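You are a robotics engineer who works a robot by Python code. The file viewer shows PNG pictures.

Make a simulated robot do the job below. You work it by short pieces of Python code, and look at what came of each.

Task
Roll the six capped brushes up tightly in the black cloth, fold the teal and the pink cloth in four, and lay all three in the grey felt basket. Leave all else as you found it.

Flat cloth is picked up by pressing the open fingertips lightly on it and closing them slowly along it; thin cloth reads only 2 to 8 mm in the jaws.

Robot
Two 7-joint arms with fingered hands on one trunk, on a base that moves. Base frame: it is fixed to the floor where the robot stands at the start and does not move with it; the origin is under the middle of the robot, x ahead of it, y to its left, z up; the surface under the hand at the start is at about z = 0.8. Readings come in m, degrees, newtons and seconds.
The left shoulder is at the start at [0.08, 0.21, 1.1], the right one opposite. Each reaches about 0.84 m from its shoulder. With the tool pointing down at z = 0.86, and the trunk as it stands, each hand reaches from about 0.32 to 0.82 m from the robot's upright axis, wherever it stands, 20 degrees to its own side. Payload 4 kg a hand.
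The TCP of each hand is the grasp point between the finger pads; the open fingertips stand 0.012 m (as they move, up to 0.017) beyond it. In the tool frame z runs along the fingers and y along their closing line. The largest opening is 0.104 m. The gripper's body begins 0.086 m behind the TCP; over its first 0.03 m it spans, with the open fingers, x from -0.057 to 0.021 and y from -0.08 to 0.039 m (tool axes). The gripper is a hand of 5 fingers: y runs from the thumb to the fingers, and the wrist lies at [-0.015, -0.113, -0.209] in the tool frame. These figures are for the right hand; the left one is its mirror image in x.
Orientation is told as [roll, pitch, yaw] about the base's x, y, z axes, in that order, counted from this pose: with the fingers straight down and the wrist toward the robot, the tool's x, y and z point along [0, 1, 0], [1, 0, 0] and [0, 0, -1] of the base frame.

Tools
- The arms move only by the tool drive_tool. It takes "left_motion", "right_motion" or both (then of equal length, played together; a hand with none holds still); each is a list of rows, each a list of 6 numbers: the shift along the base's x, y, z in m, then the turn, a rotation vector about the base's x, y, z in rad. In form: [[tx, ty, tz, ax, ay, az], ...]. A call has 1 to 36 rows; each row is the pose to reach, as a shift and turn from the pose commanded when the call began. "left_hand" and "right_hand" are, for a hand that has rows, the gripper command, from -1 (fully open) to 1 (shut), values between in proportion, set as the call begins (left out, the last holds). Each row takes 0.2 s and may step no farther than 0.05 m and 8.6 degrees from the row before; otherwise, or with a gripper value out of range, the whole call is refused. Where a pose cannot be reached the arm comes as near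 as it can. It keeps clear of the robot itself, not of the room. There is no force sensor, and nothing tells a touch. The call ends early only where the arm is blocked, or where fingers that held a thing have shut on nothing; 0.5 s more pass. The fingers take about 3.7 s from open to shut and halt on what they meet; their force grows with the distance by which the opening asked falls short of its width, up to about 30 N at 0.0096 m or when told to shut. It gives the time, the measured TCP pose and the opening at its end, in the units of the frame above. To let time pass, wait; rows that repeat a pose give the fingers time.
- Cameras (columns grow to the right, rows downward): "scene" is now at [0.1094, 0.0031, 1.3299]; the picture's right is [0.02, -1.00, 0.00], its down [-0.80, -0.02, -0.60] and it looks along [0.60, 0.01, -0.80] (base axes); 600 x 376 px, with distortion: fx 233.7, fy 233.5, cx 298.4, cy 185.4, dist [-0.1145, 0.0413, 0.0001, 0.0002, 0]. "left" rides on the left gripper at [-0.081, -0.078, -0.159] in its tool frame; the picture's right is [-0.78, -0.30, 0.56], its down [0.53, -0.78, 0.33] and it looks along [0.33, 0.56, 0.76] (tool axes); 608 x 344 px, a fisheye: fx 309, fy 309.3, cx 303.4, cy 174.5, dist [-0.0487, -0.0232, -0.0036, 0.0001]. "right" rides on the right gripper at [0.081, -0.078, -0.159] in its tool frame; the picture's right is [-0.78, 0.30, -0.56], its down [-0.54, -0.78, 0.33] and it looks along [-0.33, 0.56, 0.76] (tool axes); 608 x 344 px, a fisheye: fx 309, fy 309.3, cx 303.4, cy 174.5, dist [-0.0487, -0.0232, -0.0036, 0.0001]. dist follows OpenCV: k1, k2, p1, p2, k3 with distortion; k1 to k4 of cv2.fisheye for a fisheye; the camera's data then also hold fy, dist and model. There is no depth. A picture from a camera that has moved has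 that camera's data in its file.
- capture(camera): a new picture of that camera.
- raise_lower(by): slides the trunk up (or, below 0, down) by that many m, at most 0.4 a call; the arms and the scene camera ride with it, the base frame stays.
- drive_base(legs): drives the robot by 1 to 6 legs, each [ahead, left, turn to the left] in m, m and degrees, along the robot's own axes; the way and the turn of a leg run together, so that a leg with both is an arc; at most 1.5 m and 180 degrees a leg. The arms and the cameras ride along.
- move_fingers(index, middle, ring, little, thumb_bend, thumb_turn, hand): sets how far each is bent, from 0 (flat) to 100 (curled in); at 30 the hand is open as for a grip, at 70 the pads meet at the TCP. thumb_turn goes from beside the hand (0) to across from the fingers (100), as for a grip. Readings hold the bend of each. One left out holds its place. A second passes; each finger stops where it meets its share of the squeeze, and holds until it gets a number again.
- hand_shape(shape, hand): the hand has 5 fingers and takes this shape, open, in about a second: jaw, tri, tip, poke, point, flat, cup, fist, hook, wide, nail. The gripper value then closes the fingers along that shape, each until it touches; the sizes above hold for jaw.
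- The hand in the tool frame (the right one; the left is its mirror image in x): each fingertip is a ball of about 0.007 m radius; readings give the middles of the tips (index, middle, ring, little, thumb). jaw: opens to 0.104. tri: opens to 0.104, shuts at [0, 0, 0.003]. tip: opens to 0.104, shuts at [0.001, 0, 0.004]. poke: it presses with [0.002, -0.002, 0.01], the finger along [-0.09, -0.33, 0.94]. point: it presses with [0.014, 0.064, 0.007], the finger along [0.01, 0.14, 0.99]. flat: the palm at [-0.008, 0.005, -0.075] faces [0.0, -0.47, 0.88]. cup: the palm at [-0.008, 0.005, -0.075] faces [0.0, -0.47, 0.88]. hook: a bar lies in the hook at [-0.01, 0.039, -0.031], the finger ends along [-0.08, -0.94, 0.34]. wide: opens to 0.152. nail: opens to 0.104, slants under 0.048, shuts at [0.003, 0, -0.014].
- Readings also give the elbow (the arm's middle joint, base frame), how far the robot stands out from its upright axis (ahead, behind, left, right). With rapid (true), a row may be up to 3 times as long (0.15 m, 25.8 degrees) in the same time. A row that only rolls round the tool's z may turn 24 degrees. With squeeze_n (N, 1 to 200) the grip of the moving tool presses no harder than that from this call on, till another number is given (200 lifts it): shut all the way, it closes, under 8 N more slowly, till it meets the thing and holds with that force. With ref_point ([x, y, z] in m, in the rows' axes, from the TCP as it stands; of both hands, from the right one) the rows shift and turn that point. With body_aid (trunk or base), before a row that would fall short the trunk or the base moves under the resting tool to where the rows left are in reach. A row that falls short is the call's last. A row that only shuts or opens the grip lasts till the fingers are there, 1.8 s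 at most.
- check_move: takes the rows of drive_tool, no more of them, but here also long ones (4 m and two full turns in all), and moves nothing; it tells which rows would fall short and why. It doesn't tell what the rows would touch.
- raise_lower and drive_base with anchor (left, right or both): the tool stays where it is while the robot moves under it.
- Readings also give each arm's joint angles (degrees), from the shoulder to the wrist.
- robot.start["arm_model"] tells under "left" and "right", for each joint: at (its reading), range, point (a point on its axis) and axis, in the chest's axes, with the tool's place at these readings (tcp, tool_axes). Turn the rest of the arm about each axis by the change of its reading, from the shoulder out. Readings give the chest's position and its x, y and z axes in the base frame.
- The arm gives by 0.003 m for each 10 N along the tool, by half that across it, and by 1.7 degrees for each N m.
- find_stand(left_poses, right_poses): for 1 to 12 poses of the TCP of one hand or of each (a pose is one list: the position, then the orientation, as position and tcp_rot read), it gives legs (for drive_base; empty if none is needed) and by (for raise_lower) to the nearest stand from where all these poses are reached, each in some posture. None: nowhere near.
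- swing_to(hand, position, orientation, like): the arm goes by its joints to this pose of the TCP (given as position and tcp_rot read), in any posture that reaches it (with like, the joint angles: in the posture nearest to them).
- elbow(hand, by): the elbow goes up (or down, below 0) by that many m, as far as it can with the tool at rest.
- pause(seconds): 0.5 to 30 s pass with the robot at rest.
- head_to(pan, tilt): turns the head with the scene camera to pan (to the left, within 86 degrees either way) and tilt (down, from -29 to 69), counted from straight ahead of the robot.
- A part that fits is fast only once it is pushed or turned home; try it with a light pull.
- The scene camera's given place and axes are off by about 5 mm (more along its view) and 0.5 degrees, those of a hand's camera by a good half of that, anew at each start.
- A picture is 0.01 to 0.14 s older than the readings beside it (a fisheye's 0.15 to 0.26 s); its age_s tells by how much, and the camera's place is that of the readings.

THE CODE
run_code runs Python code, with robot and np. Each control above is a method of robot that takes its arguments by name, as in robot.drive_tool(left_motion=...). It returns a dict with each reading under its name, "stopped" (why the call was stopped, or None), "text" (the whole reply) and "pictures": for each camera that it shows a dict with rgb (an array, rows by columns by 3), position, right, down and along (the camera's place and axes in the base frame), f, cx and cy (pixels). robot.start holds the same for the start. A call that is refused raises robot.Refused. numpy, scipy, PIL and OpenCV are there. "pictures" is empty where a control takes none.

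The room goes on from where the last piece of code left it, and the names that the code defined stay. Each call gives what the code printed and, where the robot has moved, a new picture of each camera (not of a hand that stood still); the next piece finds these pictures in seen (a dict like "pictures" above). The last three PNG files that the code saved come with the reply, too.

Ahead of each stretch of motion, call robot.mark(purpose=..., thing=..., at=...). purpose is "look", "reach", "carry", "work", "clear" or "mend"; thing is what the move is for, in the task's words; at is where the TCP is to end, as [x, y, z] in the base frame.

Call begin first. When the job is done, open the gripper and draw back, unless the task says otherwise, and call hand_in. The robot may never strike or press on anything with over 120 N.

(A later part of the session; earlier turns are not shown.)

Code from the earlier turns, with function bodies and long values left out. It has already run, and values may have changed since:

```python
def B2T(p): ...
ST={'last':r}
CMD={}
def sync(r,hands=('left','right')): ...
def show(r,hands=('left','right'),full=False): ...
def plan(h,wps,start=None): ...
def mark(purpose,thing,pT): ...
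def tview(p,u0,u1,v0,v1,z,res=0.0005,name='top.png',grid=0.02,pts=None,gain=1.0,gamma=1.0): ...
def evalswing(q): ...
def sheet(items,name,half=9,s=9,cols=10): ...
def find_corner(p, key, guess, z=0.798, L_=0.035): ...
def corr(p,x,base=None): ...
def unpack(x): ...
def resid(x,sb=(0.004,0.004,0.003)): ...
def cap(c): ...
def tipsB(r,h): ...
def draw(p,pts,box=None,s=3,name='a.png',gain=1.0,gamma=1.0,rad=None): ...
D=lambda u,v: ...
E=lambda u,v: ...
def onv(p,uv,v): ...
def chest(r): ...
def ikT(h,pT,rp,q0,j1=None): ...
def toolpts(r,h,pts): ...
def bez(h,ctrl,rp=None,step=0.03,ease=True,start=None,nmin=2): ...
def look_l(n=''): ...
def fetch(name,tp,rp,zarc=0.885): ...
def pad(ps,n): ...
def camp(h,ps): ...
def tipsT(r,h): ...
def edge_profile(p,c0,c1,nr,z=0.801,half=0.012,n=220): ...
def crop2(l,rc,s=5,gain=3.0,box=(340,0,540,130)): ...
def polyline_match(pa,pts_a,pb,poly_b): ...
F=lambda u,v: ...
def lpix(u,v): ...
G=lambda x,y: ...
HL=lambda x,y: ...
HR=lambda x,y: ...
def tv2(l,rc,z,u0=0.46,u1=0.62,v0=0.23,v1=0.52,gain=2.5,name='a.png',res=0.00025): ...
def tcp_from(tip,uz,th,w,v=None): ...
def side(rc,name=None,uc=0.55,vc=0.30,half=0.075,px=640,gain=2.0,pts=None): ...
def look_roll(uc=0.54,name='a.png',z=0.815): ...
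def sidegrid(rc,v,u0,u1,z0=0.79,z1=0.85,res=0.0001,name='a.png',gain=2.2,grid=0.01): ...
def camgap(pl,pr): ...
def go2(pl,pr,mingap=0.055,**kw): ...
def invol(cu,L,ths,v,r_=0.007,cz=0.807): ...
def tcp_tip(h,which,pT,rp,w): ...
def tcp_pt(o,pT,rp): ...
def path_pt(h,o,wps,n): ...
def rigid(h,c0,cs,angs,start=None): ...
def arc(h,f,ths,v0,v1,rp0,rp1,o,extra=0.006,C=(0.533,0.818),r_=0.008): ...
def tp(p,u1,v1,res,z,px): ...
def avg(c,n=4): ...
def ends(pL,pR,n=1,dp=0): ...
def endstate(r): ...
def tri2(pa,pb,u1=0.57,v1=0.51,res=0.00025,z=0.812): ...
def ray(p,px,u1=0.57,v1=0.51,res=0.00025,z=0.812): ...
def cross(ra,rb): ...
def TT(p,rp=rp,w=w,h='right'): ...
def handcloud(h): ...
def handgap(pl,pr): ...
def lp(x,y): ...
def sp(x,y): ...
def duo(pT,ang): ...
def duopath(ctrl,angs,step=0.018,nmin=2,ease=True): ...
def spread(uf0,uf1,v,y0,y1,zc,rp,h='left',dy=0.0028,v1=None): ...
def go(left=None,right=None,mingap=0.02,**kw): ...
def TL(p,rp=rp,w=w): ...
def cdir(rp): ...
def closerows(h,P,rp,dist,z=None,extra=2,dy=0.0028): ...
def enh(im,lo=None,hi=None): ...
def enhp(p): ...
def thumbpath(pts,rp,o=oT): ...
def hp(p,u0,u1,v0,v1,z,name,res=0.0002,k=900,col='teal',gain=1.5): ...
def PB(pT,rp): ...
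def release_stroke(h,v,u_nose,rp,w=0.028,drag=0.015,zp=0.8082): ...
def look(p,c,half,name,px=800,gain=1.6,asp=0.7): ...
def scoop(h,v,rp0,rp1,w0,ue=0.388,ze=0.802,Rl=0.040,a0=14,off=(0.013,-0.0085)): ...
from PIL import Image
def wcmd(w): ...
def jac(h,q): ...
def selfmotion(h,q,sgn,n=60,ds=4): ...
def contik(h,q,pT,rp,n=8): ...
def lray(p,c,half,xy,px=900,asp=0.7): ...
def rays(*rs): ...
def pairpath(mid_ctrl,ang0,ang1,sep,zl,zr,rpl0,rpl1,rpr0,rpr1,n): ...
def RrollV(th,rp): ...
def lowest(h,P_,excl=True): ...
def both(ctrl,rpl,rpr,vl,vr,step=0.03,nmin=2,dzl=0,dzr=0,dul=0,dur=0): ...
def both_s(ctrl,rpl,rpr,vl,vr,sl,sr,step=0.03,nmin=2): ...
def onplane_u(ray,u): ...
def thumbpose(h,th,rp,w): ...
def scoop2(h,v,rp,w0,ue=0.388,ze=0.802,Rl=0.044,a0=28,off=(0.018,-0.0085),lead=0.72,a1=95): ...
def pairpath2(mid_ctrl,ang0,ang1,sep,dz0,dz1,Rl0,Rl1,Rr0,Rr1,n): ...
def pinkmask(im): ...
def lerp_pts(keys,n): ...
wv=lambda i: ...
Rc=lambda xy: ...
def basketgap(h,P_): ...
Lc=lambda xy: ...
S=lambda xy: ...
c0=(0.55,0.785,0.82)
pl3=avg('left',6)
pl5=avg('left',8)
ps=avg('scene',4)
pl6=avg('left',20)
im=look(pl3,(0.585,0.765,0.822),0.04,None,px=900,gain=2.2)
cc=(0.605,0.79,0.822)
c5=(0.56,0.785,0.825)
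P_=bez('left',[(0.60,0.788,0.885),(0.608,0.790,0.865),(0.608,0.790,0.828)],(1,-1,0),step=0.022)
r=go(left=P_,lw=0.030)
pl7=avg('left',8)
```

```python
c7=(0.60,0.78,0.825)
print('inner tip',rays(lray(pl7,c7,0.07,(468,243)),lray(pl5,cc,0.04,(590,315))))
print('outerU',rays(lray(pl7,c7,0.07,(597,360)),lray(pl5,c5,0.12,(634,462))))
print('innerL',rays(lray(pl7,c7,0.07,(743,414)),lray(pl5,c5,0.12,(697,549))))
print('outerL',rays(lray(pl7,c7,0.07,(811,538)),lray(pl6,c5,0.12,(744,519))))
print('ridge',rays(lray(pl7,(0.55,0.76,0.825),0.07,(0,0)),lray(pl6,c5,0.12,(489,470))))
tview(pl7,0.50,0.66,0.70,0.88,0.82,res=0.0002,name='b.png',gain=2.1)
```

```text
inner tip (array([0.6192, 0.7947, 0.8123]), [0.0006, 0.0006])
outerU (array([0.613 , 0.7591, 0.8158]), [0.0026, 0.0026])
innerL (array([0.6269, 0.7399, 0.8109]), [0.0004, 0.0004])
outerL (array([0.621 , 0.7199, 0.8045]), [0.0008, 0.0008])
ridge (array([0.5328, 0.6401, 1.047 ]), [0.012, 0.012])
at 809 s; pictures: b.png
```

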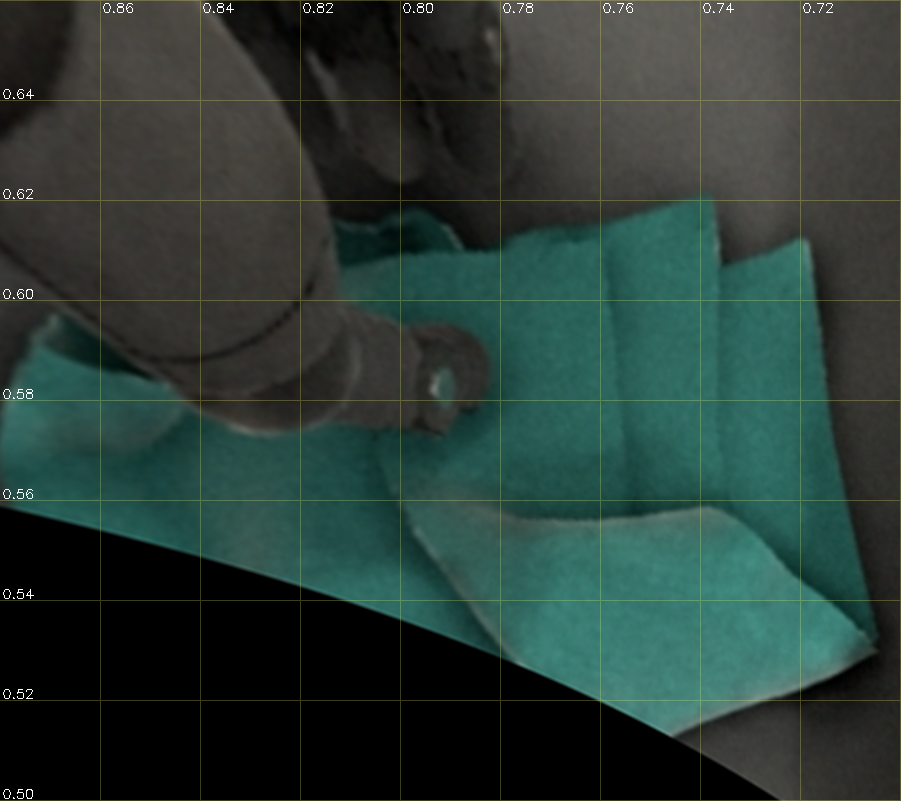

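```python
P_=bez('left',[(0.604,0.800,0.832),(0.599,0.806,0.831),(0.599,0.806,0.8185)],(1,2,0),step=0.008)
print(basketgap('left',P_)[-1])
r=go(left=P_,lw=0.024)
pl7=avg('left',8)
look(pl7,(0.60,0.79,0.82),0.06,'a.png',px=900,gain=2.2)
print(tipsT(r,'left').round(4), r['stands out'])
```

```text
(0.016, 0.812, 0.864)
t 810.6 stopped: None
  left T [0.5989 0.8055 0.8195] rpy [ 1.   1.8 -0.1] w 0.024 err mm [-0.1 -0.5  1. ] q [60.7, 54.2, -50.0, 58.9, 50.4, -64.8, -21.7] elb [0.21 0.73 0.98]
[[0.6181 0.8001 0.8143]
 [0.6194 0.8172 0.8152]
 [0.6193 0.8338 0.8194]
 [0.6213 0.8471 0.8316]
 [0.578  0.806  0.8171]] [0.63, 0.27, 0.56, 0.38]
at 811 s; pictures: scene, left, a.png
```

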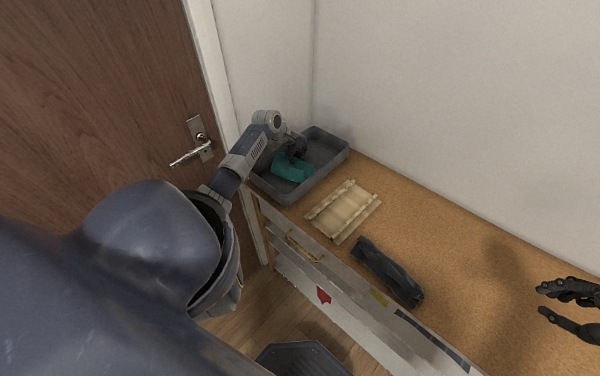

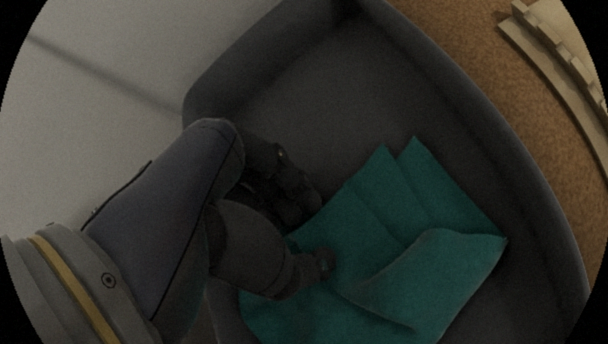

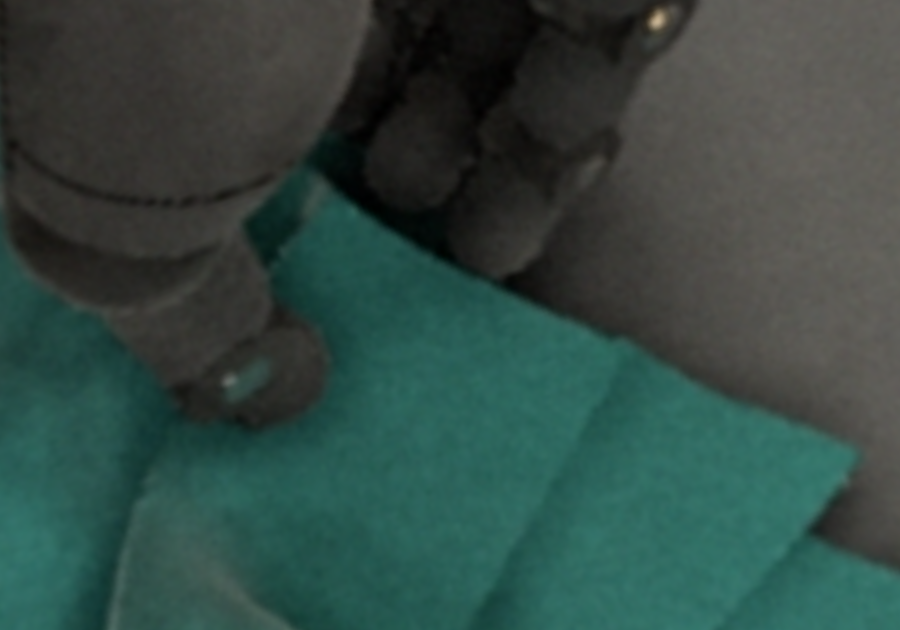

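```python
P_=plan('left',[((0.600,0.806,0.819),(1,1,0),0.01,4)])
P_=P_+[P_[-1]]*2
r=go(left=P_,lw=0.0,squeeze_n=12)
mark('work','teal cloth',(0.608,0.765,0.828))
P_=bez('left',[(0.601,0.804,0.828),(0.603,0.795,0.830)],(0,0,0),step=0.008)
r=go(left=P_)
pl8=avg('left',8)
look(pl8,(0.59,0.78,0.82),0.08,'a.png',px=900,gain=2.2)
tview(pl8,0.48,0.66,0.70,0.88,0.815,res=0.0002,name='b.png',gain=2.1)
print(tipsT(r,'left').round(4), r['stands out'])
```

```text
t 812.3 stopped: None
  left T [0.5991 0.806  0.8207] rpy [1.  1.1 0. ] w 0.0 err mm [-0.9  0.   1.7] q [61.0, 53.9, -49.7, 59.2, 50.5, -64.4, -22.0] elb [0.21 0.73 0.97]
t 813.4 stopped: None
  left T [0.6025 0.795  0.83  ] rpy [ 0.1  0.  -0. ] w 0.0 err mm [-0.5 -0.   0. ] q [61.0, 53.4, -49.3, 61.8, 50.3, -65.2, -20.2] elb [0.21 0.73 0.97]
[[0.6078 0.7877 0.8244]
 [0.6059 0.8068 0.8254]
 [0.6027 0.823  0.8304]
 [0.6046 0.8372 0.8419]
 [0.5964 0.7944 0.8253]] [0.62, 0.27, 0.55, 0.38]
at 814 s; pictures: scene, left, a.png, b.png
```

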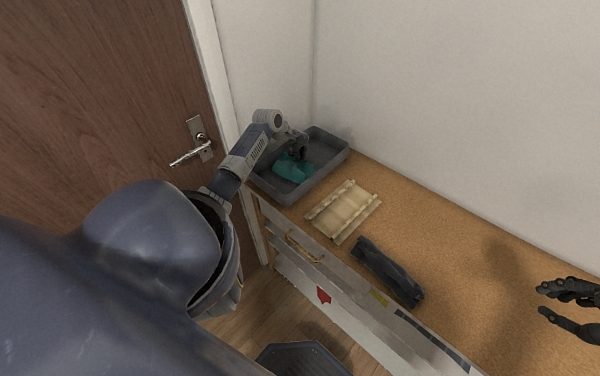

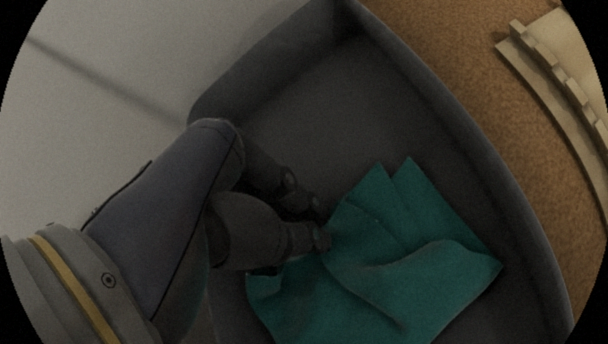

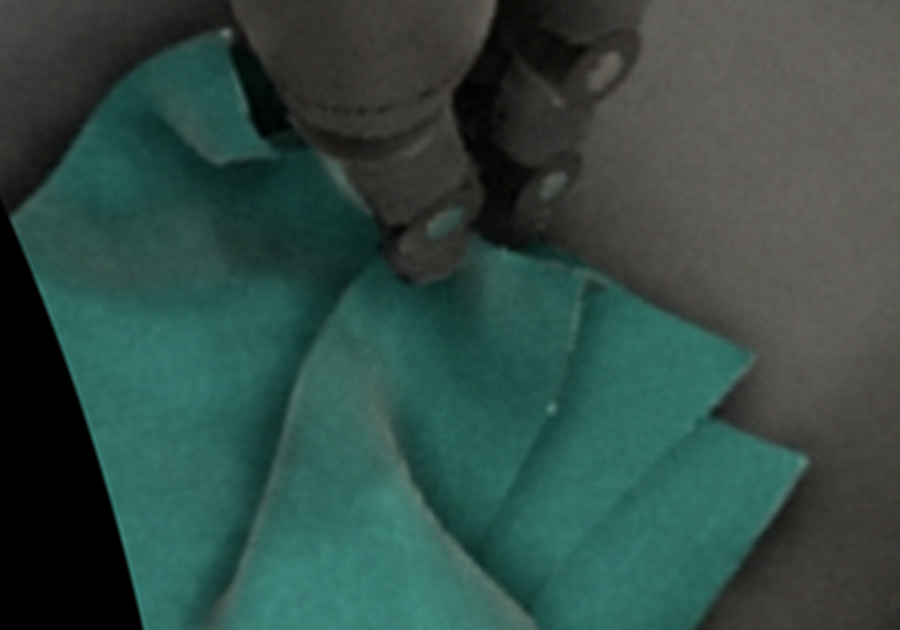

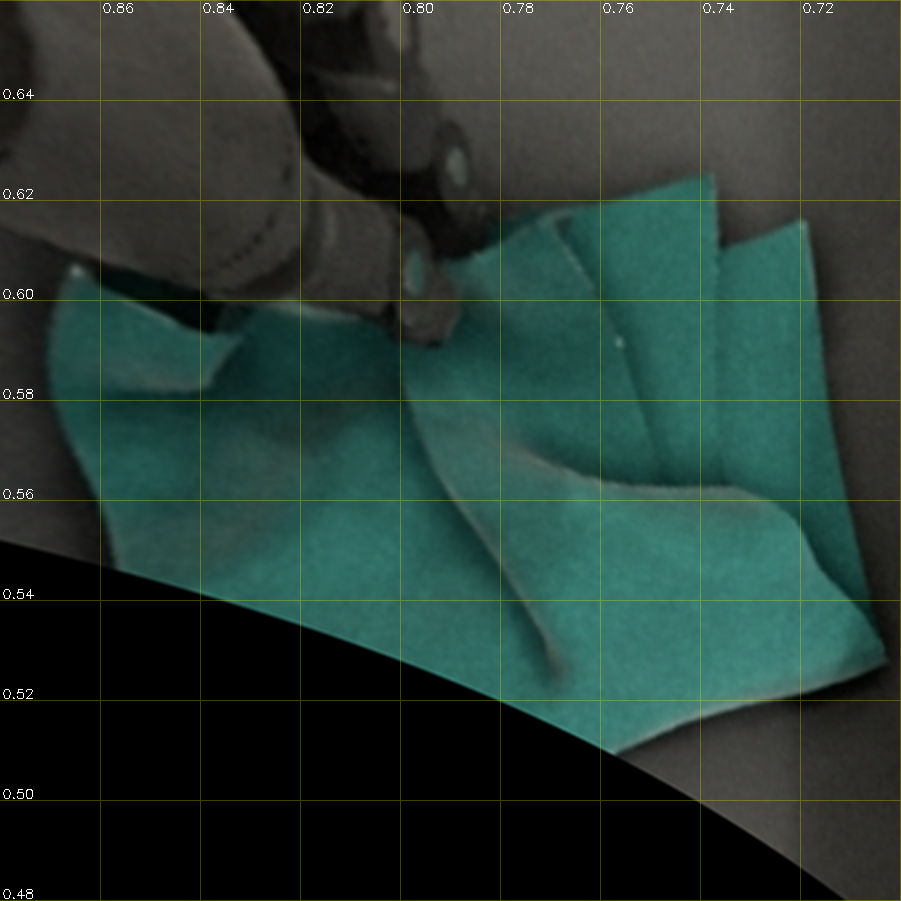

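```python
print(B2T(CMD['left'][0]), ST['last']['time_s'])
P_=bez('left',[(0.606,0.780,0.832),(0.611,0.761,0.830)],(0,0,0),step=0.011)
print(basketgap('left',P_)[-1])
r=go(left=P_)
pl9=avg('left',8);ps=avg('scene',4)
look(pl9,(0.58,0.77,0.82),0.10,'a.png',px=900,gain=2.2)
tview(pl9,0.48,0.66,0.70,0.88,0.815,res=0.0002,name='b.png',gain=2.1)
look(ps,c0,0.13,'c.png',px=900,gain=1.7)
print(tipsT(r,'left').round(4), r['stands out'])
```

```text
[0.603 0.795 0.83 ] 813.4
(0.033, 0.822, 0.823)
t 815.0 stopped: None
  left T [0.6103 0.7613 0.83  ] rpy [0.1 0.1 0. ] w 0.0 err mm [-0.7  0.3  0. ] q [59.7, 52.1, -51.7, 66.0, 47.6, -65.2, -14.1] elb [0.21 0.72 0.97]
[[0.6156 0.754  0.8244]
 [0.6137 0.7731 0.8254]
 [0.6105 0.7893 0.8304]
 [0.6124 0.8035 0.8419]
 [0.6042 0.7607 0.8253]] [0.63, 0.27, 0.52, 0.38]
at 815 s; pictures: scene, left, a.png, b.png, c.png
```

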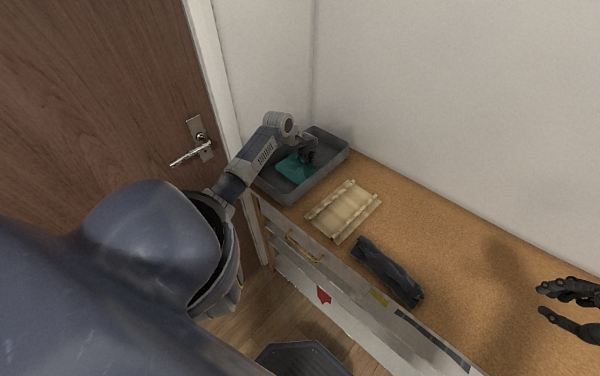

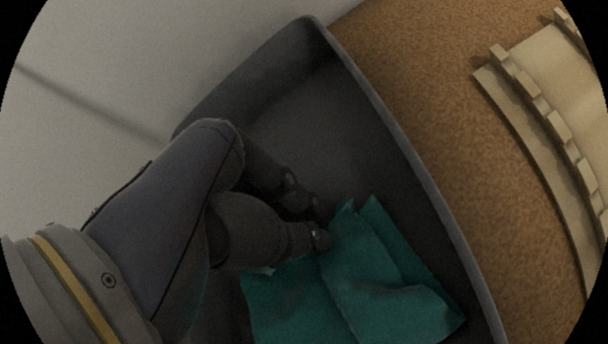

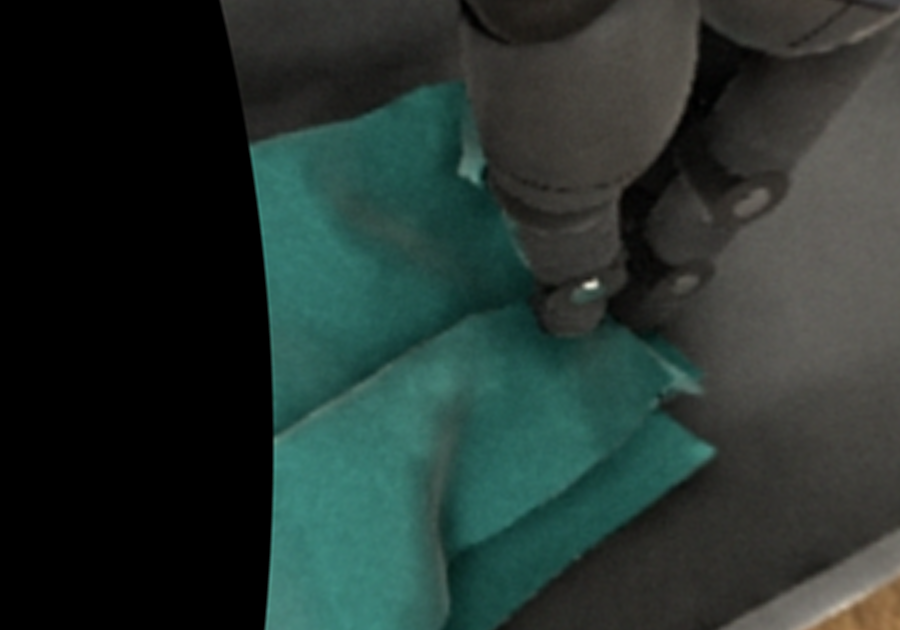

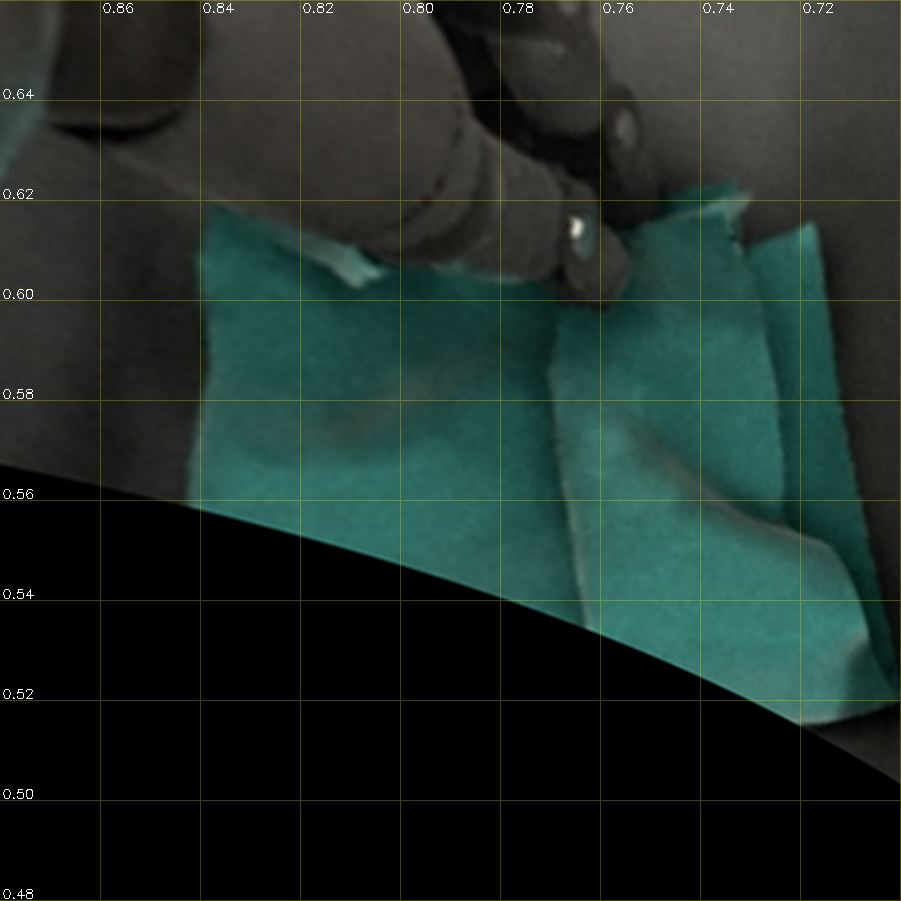

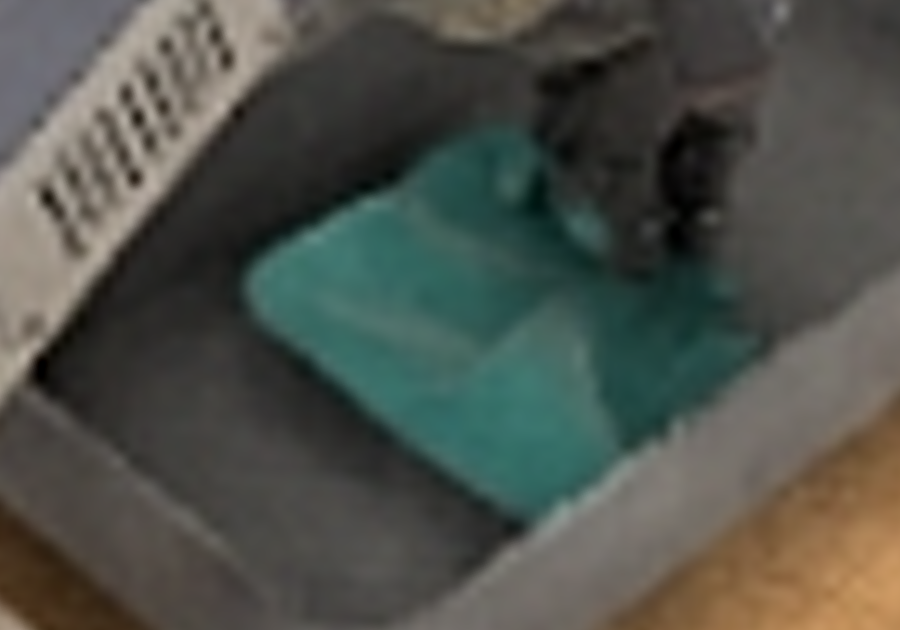

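```python
mark('clear','teal cloth',(0.56,0.745,0.93))
P_=plan('left',[((0.609,0.757,0.828),None,0.01)])
r=go(left=P_,quiet=True)
th0=np.array([0.603,0.757,0.8235])
ws=[0.004,0.010,0.016,0.021,0.026,0.026]
rows=[thumbpose('left',th0+np.array([0.010*(i+1)/6,0,0.001*i]),(0,-1.5*(i+1),0),w) for i,w in enumerate(ws)]
up=bez('left',[(0.638,0.757,0.865),(0.60,0.75,0.925),(0.545,0.745,0.925)],(0,-8,0),step=0.035,start=rows[-1])
r=go(left=rows+up,lw=0.026)
pl10=avg('left',8);ps=avg('scene',4)
look(pl10,(0.57,0.775,0.82),0.11,'a.png',px=900,gain=2.0)
tview(pl10,0.48,0.66,0.69,0.87,0.815,res=0.0002,name='b.png',gain=2.0)
look(ps,c0,0.13,'c.png',px=900,gain=1.7)
print(r['stands out'])
```

```text
t 818.4 stopped: None
  left T [0.5438 0.7445 0.926 ] rpy [ 0.  -8.1  0.1] w 0.0255 err mm [-1.2 -0.5  1. ] q [72.8, 47.5, -48.9, 93.3, 48.8, -76.9, -9.7] elb [0.15 0.72 0.95]
[0.57, 0.27, 0.5, 0.38]
at 818 s; pictures: scene, left, a.png, b.png, c.png
```

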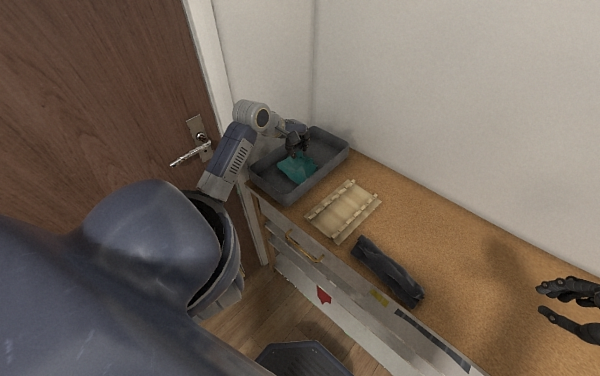

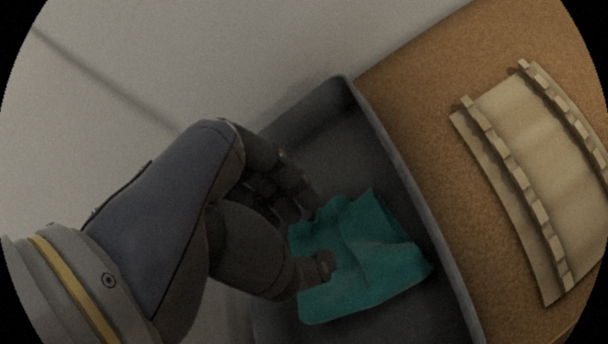

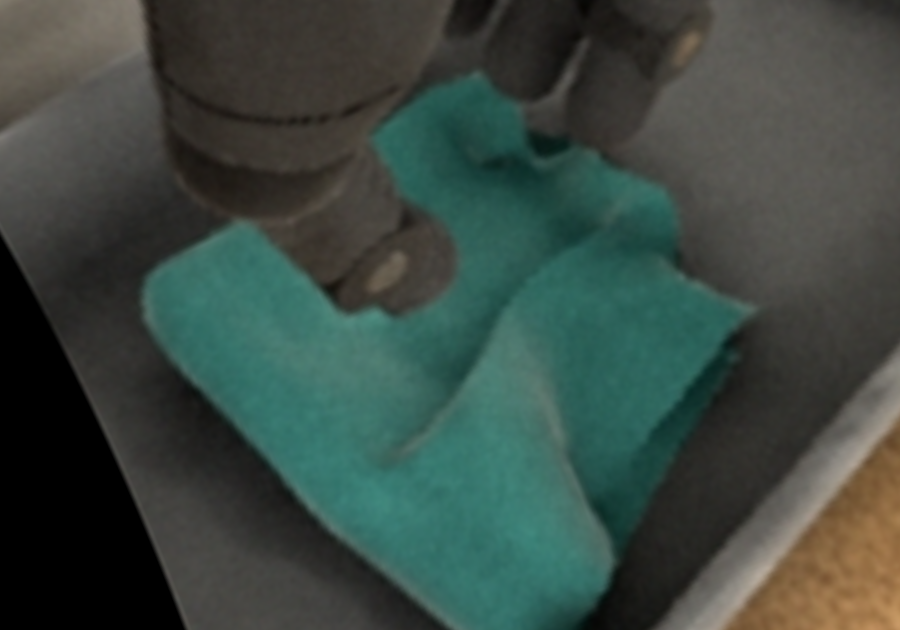

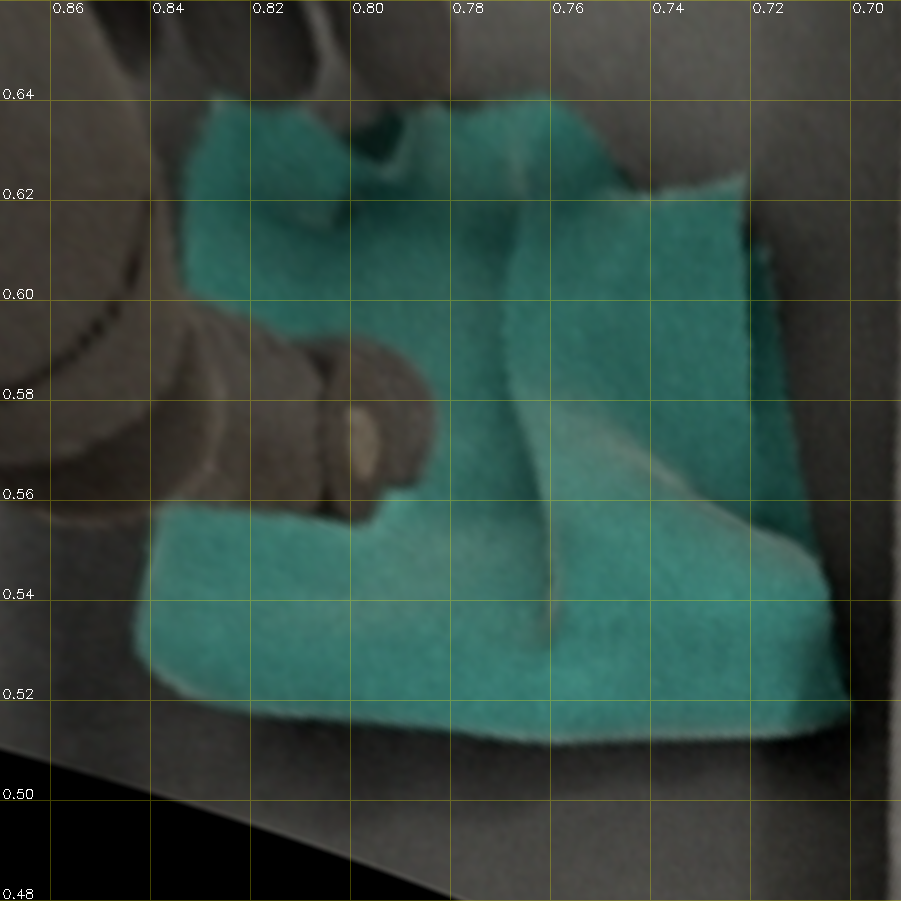

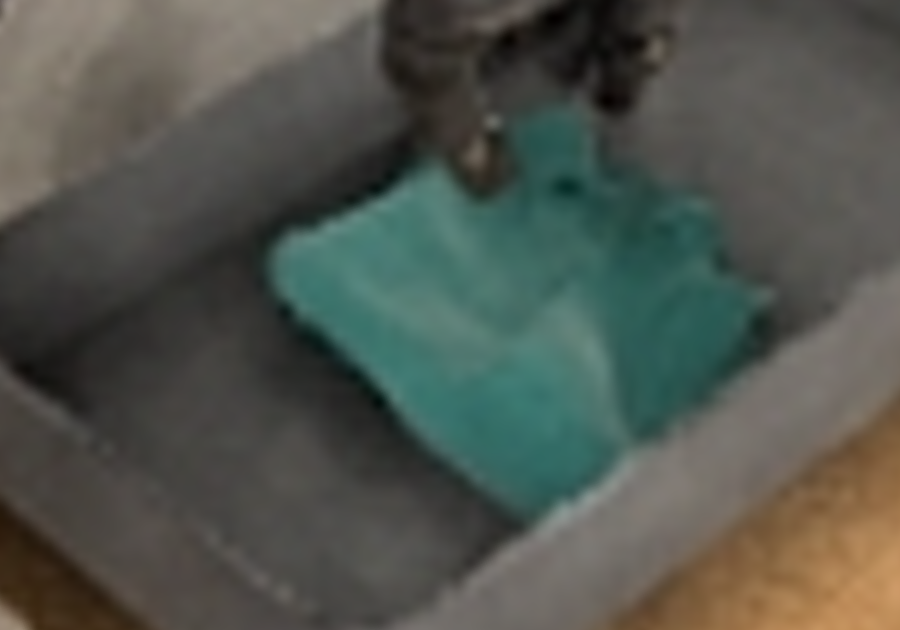

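```python
r=ST['last'];cp=np.array(r['chest position']);cR=np.array(r['chest axes']).T
b0=B2T(np.array([r['robot x, y, heading'][0],r['robot x, y, heading'][1],0]));print(b0)
q0=r['left_joint angles']
print([j['range'] for j in robot.start['arm_model']['left']['joints']] if 'joints' in robot.start['arm_model']['left'] else robot.start['arm_model']['left'])
for bu,bv in [(0.03,-0.15),(0.03,-0.22),(0.0,-0.2),(-0.03,-0.15),(-0.03,-0.22),(-0.03,-0.30),(0.03,-0.30),(0.03,-0.36)]:
    d=np.array([bu,bv,0])-b0
    for tgt,rp in [((0.455,-0.128,0.814),(1.5,-1,0)),((0.50,-0.128,0.96),(0,-10,0))]:
        q=contik('left',q0,np.array(tgt)-d,rp,n=16)
        print(bu,bv,tgt,q.round(0))
```

```text
[0.0294 0.3033 0.    ]
{'at': [-88.02, -66.57, 140.78, 132.34, 84.35, -110.23, 23.81], 'range': [[-107.0, 107.0], [-66.0, 124.0], [-147.0, 147.0], [2.0, 147.0], [-164.0, 164.0], [-115.0, 115.0], [-172.0, 172.0]], 'point': [[0.0774, 0.2086, 0.0705], [0.0775, 0.2087, 0.0005], [0.0748, 0.2913, -0.0352], [0.0559, 0.4774, -0.1327], [0.094, 0.4234, -0.0603], [0.1916, 0.3469, 0.1017], [0.2339, 0.3472, 0.0459]], 'axis': [[-0.0022, -0.0012, 1.0], [-0.9994, -0.0345, -0.0023], [0.0307, -0.9175, 0.3966], [0.7843, -0.2239, -0.5786], [-0.4787, 0.3749, -0.7939], [-0.3156, -0.9173, -0.2429], [-0.6033, -0.0036, 0.7975]], 'slides': [False, False, False, False, False, False, False], 'tcp': [0.3056, 0.3325, -0.1073], 'tool_axes': [[-0.007, 1.0, -0.0008], [1.0, 0.007, 0.0018], [0.0018, -0.0008, -1.0]]}
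0.03 -0.15 (0.455, -0.128, 0.814) [ 20.  26. -73. 107.  -6. -93.  54.]
0.03 -0.15 (0.5, -0.128, 0.96) [  12.   52.  -63.  112.    9. -107.   58.]
0.03 -0.22 (0.455, -0.128, 0.814) [ 44.  16. -79. 114.  -8. -87.  37.]
0.03 -0.22 (0.5, -0.128, 0.96) [  27.   47.  -63.  120.   12. -103.   49.]
0.0 -0.2 (0.455, -0.128, 0.814) [ 32.  26. -73. 107.  -2. -88.  44.]
0.0 -0.2 (0.5, -0.128, 0.96) [  22.   51.  -62.  112.   13. -100.   50.]
-0.03 -0.15 (0.455, -0.128, 0.814) [ 16.  36. -68.  97.   2. -88.  54.]
-0.03 -0.15 (0.5, -0.128, 0.96) [ 12.  56. -60. 101.  13. -98.  55.]
-0.03 -0.22 (0.455, -0.128, 0.814) [ 33.  30. -70. 103.   2. -84.  42.]
-0.03 -0.22 (0.5, -0.128, 0.96) [ 25.  52. -60. 107.  16. -95.  47.]
-0.03 -0.3 (0.455, -0.128, 0.814) [ 51.  25. -71. 107.   7. -80.  26.]
-0.03 -0.3 (0.5, -0.128, 0.96) [ 40.  49. -59. 111.  22. -91.  35.]
0.03 -0.3 (0.455, -0.128, 0.814) [ 78.  -3. -85. 119.  -7. -81.   3.]
0.03 -0.3 (0.5, -0.128, 0.96) [ 45.  43. -62. 124.  19. -97.  36.]
0.03 -0.36 (0.455, -0.128, 0.814) [ 87.  -2. -79. 119.   3. -81.  -9.]
0.03 -0.36 (0.5, -0.128, 0.96) [ 57.  41. -59. 124.  27. -93.  25.]
at 818 s; pictures: none, as the robot has not moved
```

```python
mark('look','pink cloth',(0.544,0.745,0.926))
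r=robot.head_to(pan=0,tilt=52);sync(r);ST['last']=r
ps=avg('scene',4)
Image.fromarray(np.clip(ps['rgb']*1.2,0,255).astype(np.uint8)).resize((1200,752),Image.BICUBIC).save('a.png')
tview(ps,0.30,0.60,-0.30,0.05,0.805,res=0.0004,name='b.png',gain=1.2)
```

```text
at 820 s; pictures: scene, a.png, b.png
```

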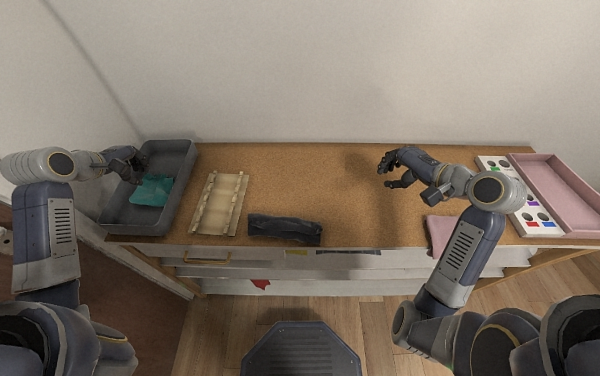

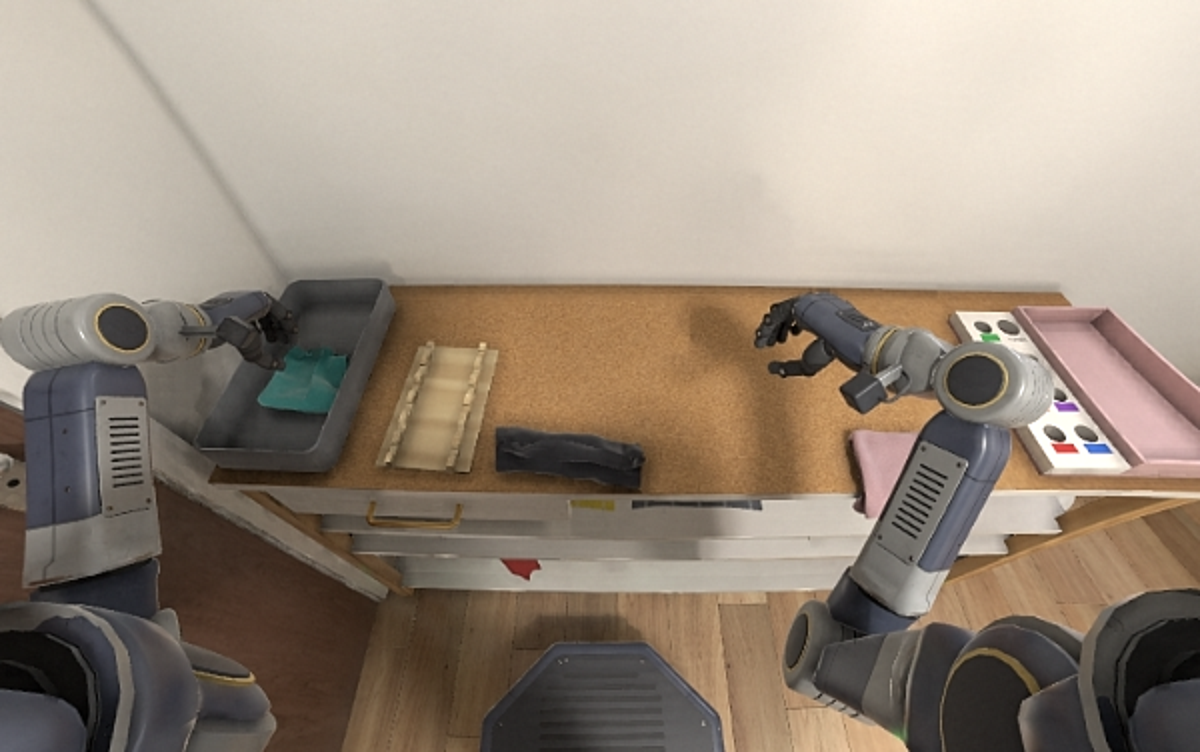

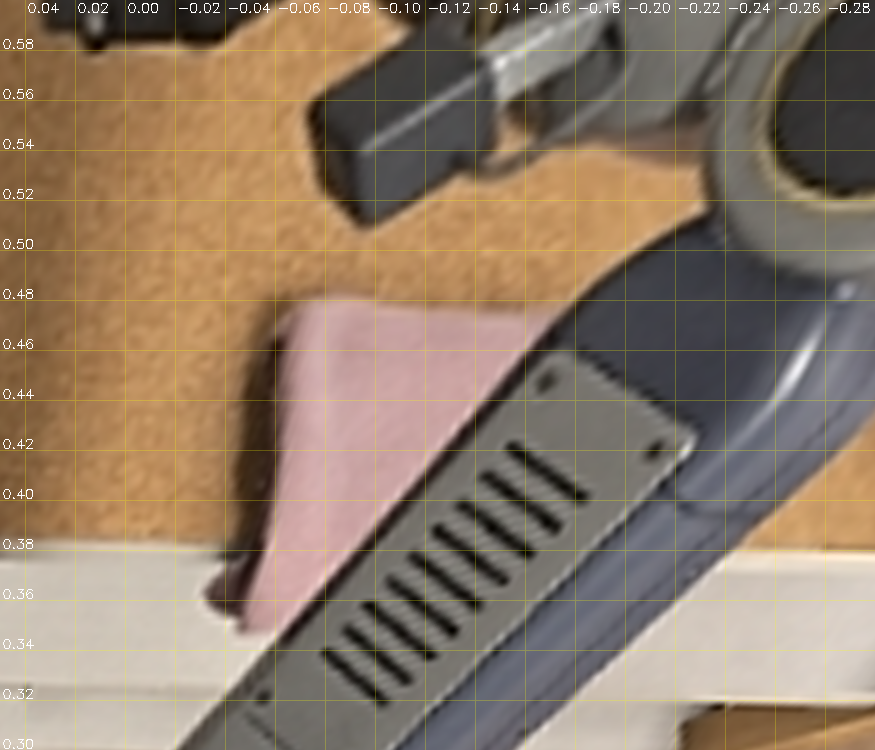

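```python
mark('reach','pink cloth',(0.515,0.272,0.926))
r=robot.drive_base(legs=[[-0.033,-0.473,-0.5]]);sync(r);show(r)
cp=np.array(r['chest position']);cR=np.array(r['chest axes']).T
print(B2T(np.array(r['robot x, y, heading'][:2]+[0])),r['robot x, y, heading'][2]+7)
ps=avg('scene',6)
tview(ps,0.30,0.55,-0.27,0.02,0.808,res=0.0003,name='b.png',gain=1.1)
look(ps,(0.42,-0.125,0.81),0.12,'a.png',px=900,gain=1.1)
```

```text
t 822.9 stopped: None
  left T [0.5133 0.2729 0.9248] rpy [-0.1 -8.  -0.1] w 0.0255 err mm [0. 0. 0.] q [72.7, 47.7, -48.9, 93.0, 48.9, -76.9, -9.8] elb [0.12 0.25 0.95]
  right T [ 0.4714 -0.3756  0.9603] rpy [ 12.  -22.   17.5] w 0.0201 err mm [0. 0. 0.] q [23.0, 18.5, 2.4, 119.2, 43.9, -91.7, -20.5] elb [ 0.15 -0.41  0.87]
[-0.0061 -0.1639  0.    ] 0.0
at 823 s; pictures: scene, right, left, b.png, a.png
```

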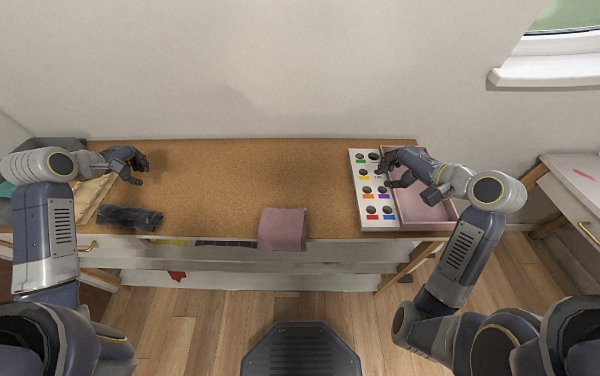

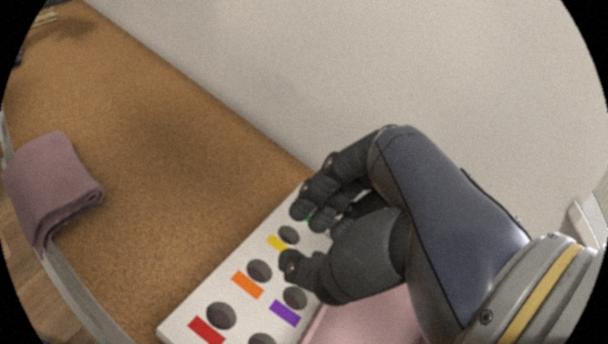

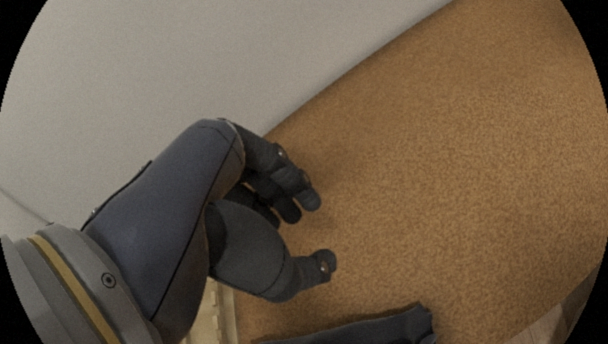

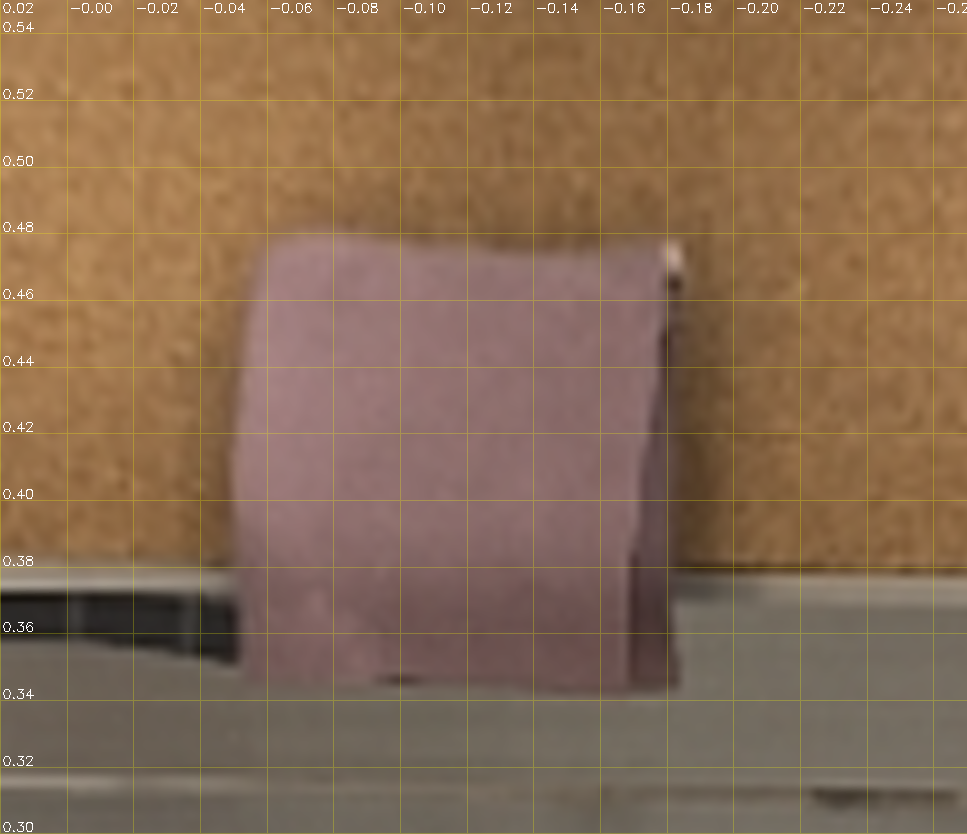

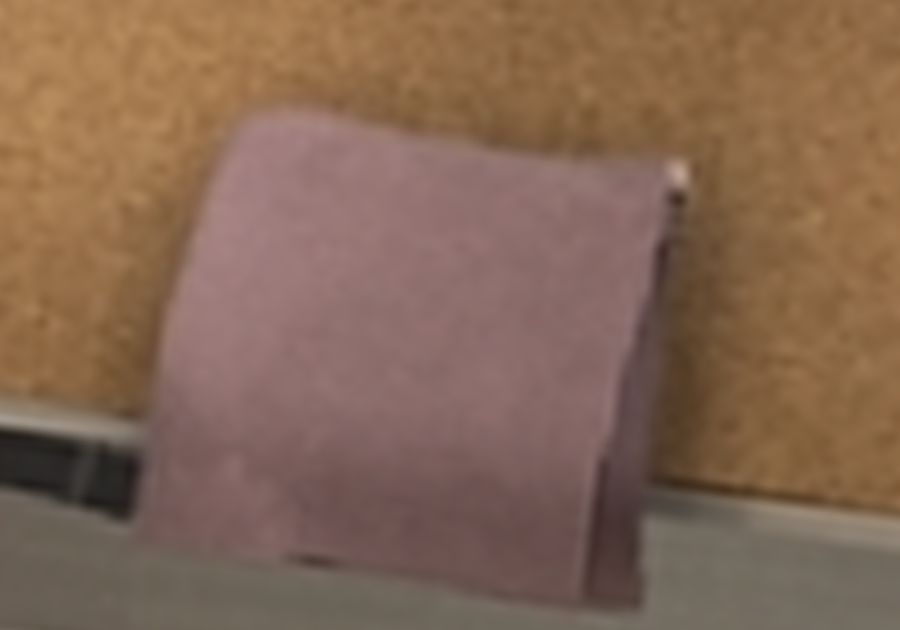

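```python
pr=avg('right',10)
print(B2T(pr['position']))
look(pr,(0.43,-0.16,0.81),0.085,'a.png',px=900,gain=1.7)
tview(pr,0.33,0.52,-0.22,-0.02,0.808,res=0.00025,name='b.png',gain=1.6)
```

```text
[ 0.3282 -0.3693  1.0875]
at 823 s; pictures: a.png, b.png
```

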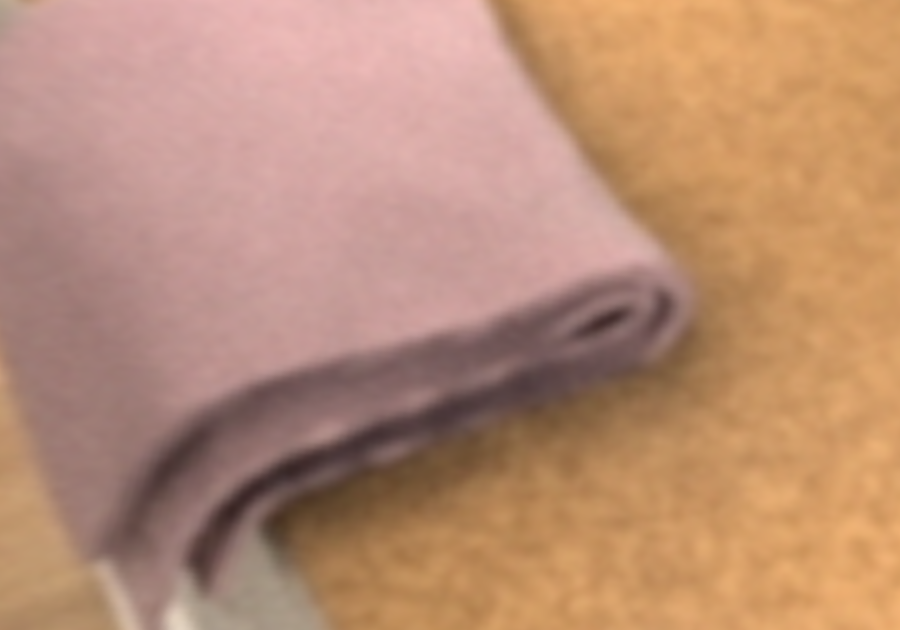

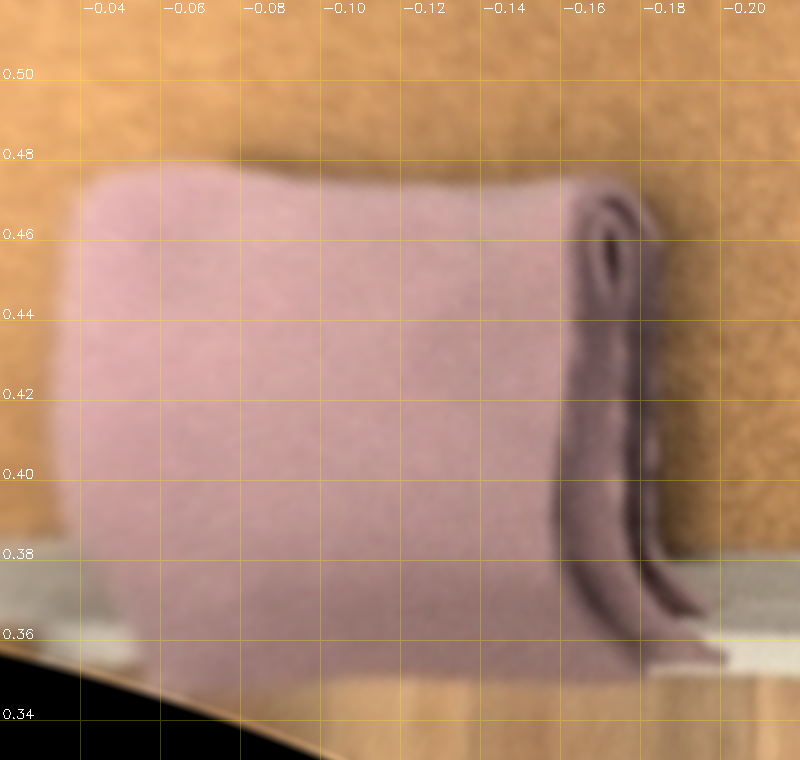

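```python
mark('reach','pink cloth',(0.454,-0.117,0.816))
P_=bez('left',[(0.49,0.08,0.93),(0.454,-0.117,0.93),(0.454,-0.117,0.85)],(1.5,8,0),step=0.045)
print(len(P_),handgap(P_,[CMD['right']]).min(),camgap(P_,[CMD['right']]))
r=go(left=P_,lw=0.044)
print(tipsT(r,'left').round(4))
pl=avg('left',8);pr=avg('right',8)
look(pl,(0.44,-0.12,0.815),0.09,'a.png',px=900,gain=1.7)
look(pr,(0.44,-0.13,0.825),0.085,'b.png',px=900,gain=1.7)
tview(pl,0.36,0.52,-0.21,-0.02,0.815,res=0.00025,name='c.png',gain=1.6)
```

```text
13 0.14873668383627905 0.19665000587182105
t 826.6 stopped: None
  left T [ 0.4537 -0.1181  0.8511] rpy [ 1.6  7.8 -0.1] w 0.0418 err mm [-0.3 -1.1  1.1] q [21.1, 43.1, -68.0, 103.4, 17.5, -100.0, 53.0] elb [0.25 0.13 0.94]
[[ 0.482  -0.1238  0.8433]
 [ 0.4814 -0.1069  0.8435]
 [ 0.4835 -0.0917  0.8462]
 [ 0.4861 -0.0757  0.8602]
 [ 0.4234 -0.1181  0.8523]]
at 827 s; pictures: scene, left, a.png, b.png, c.png
```

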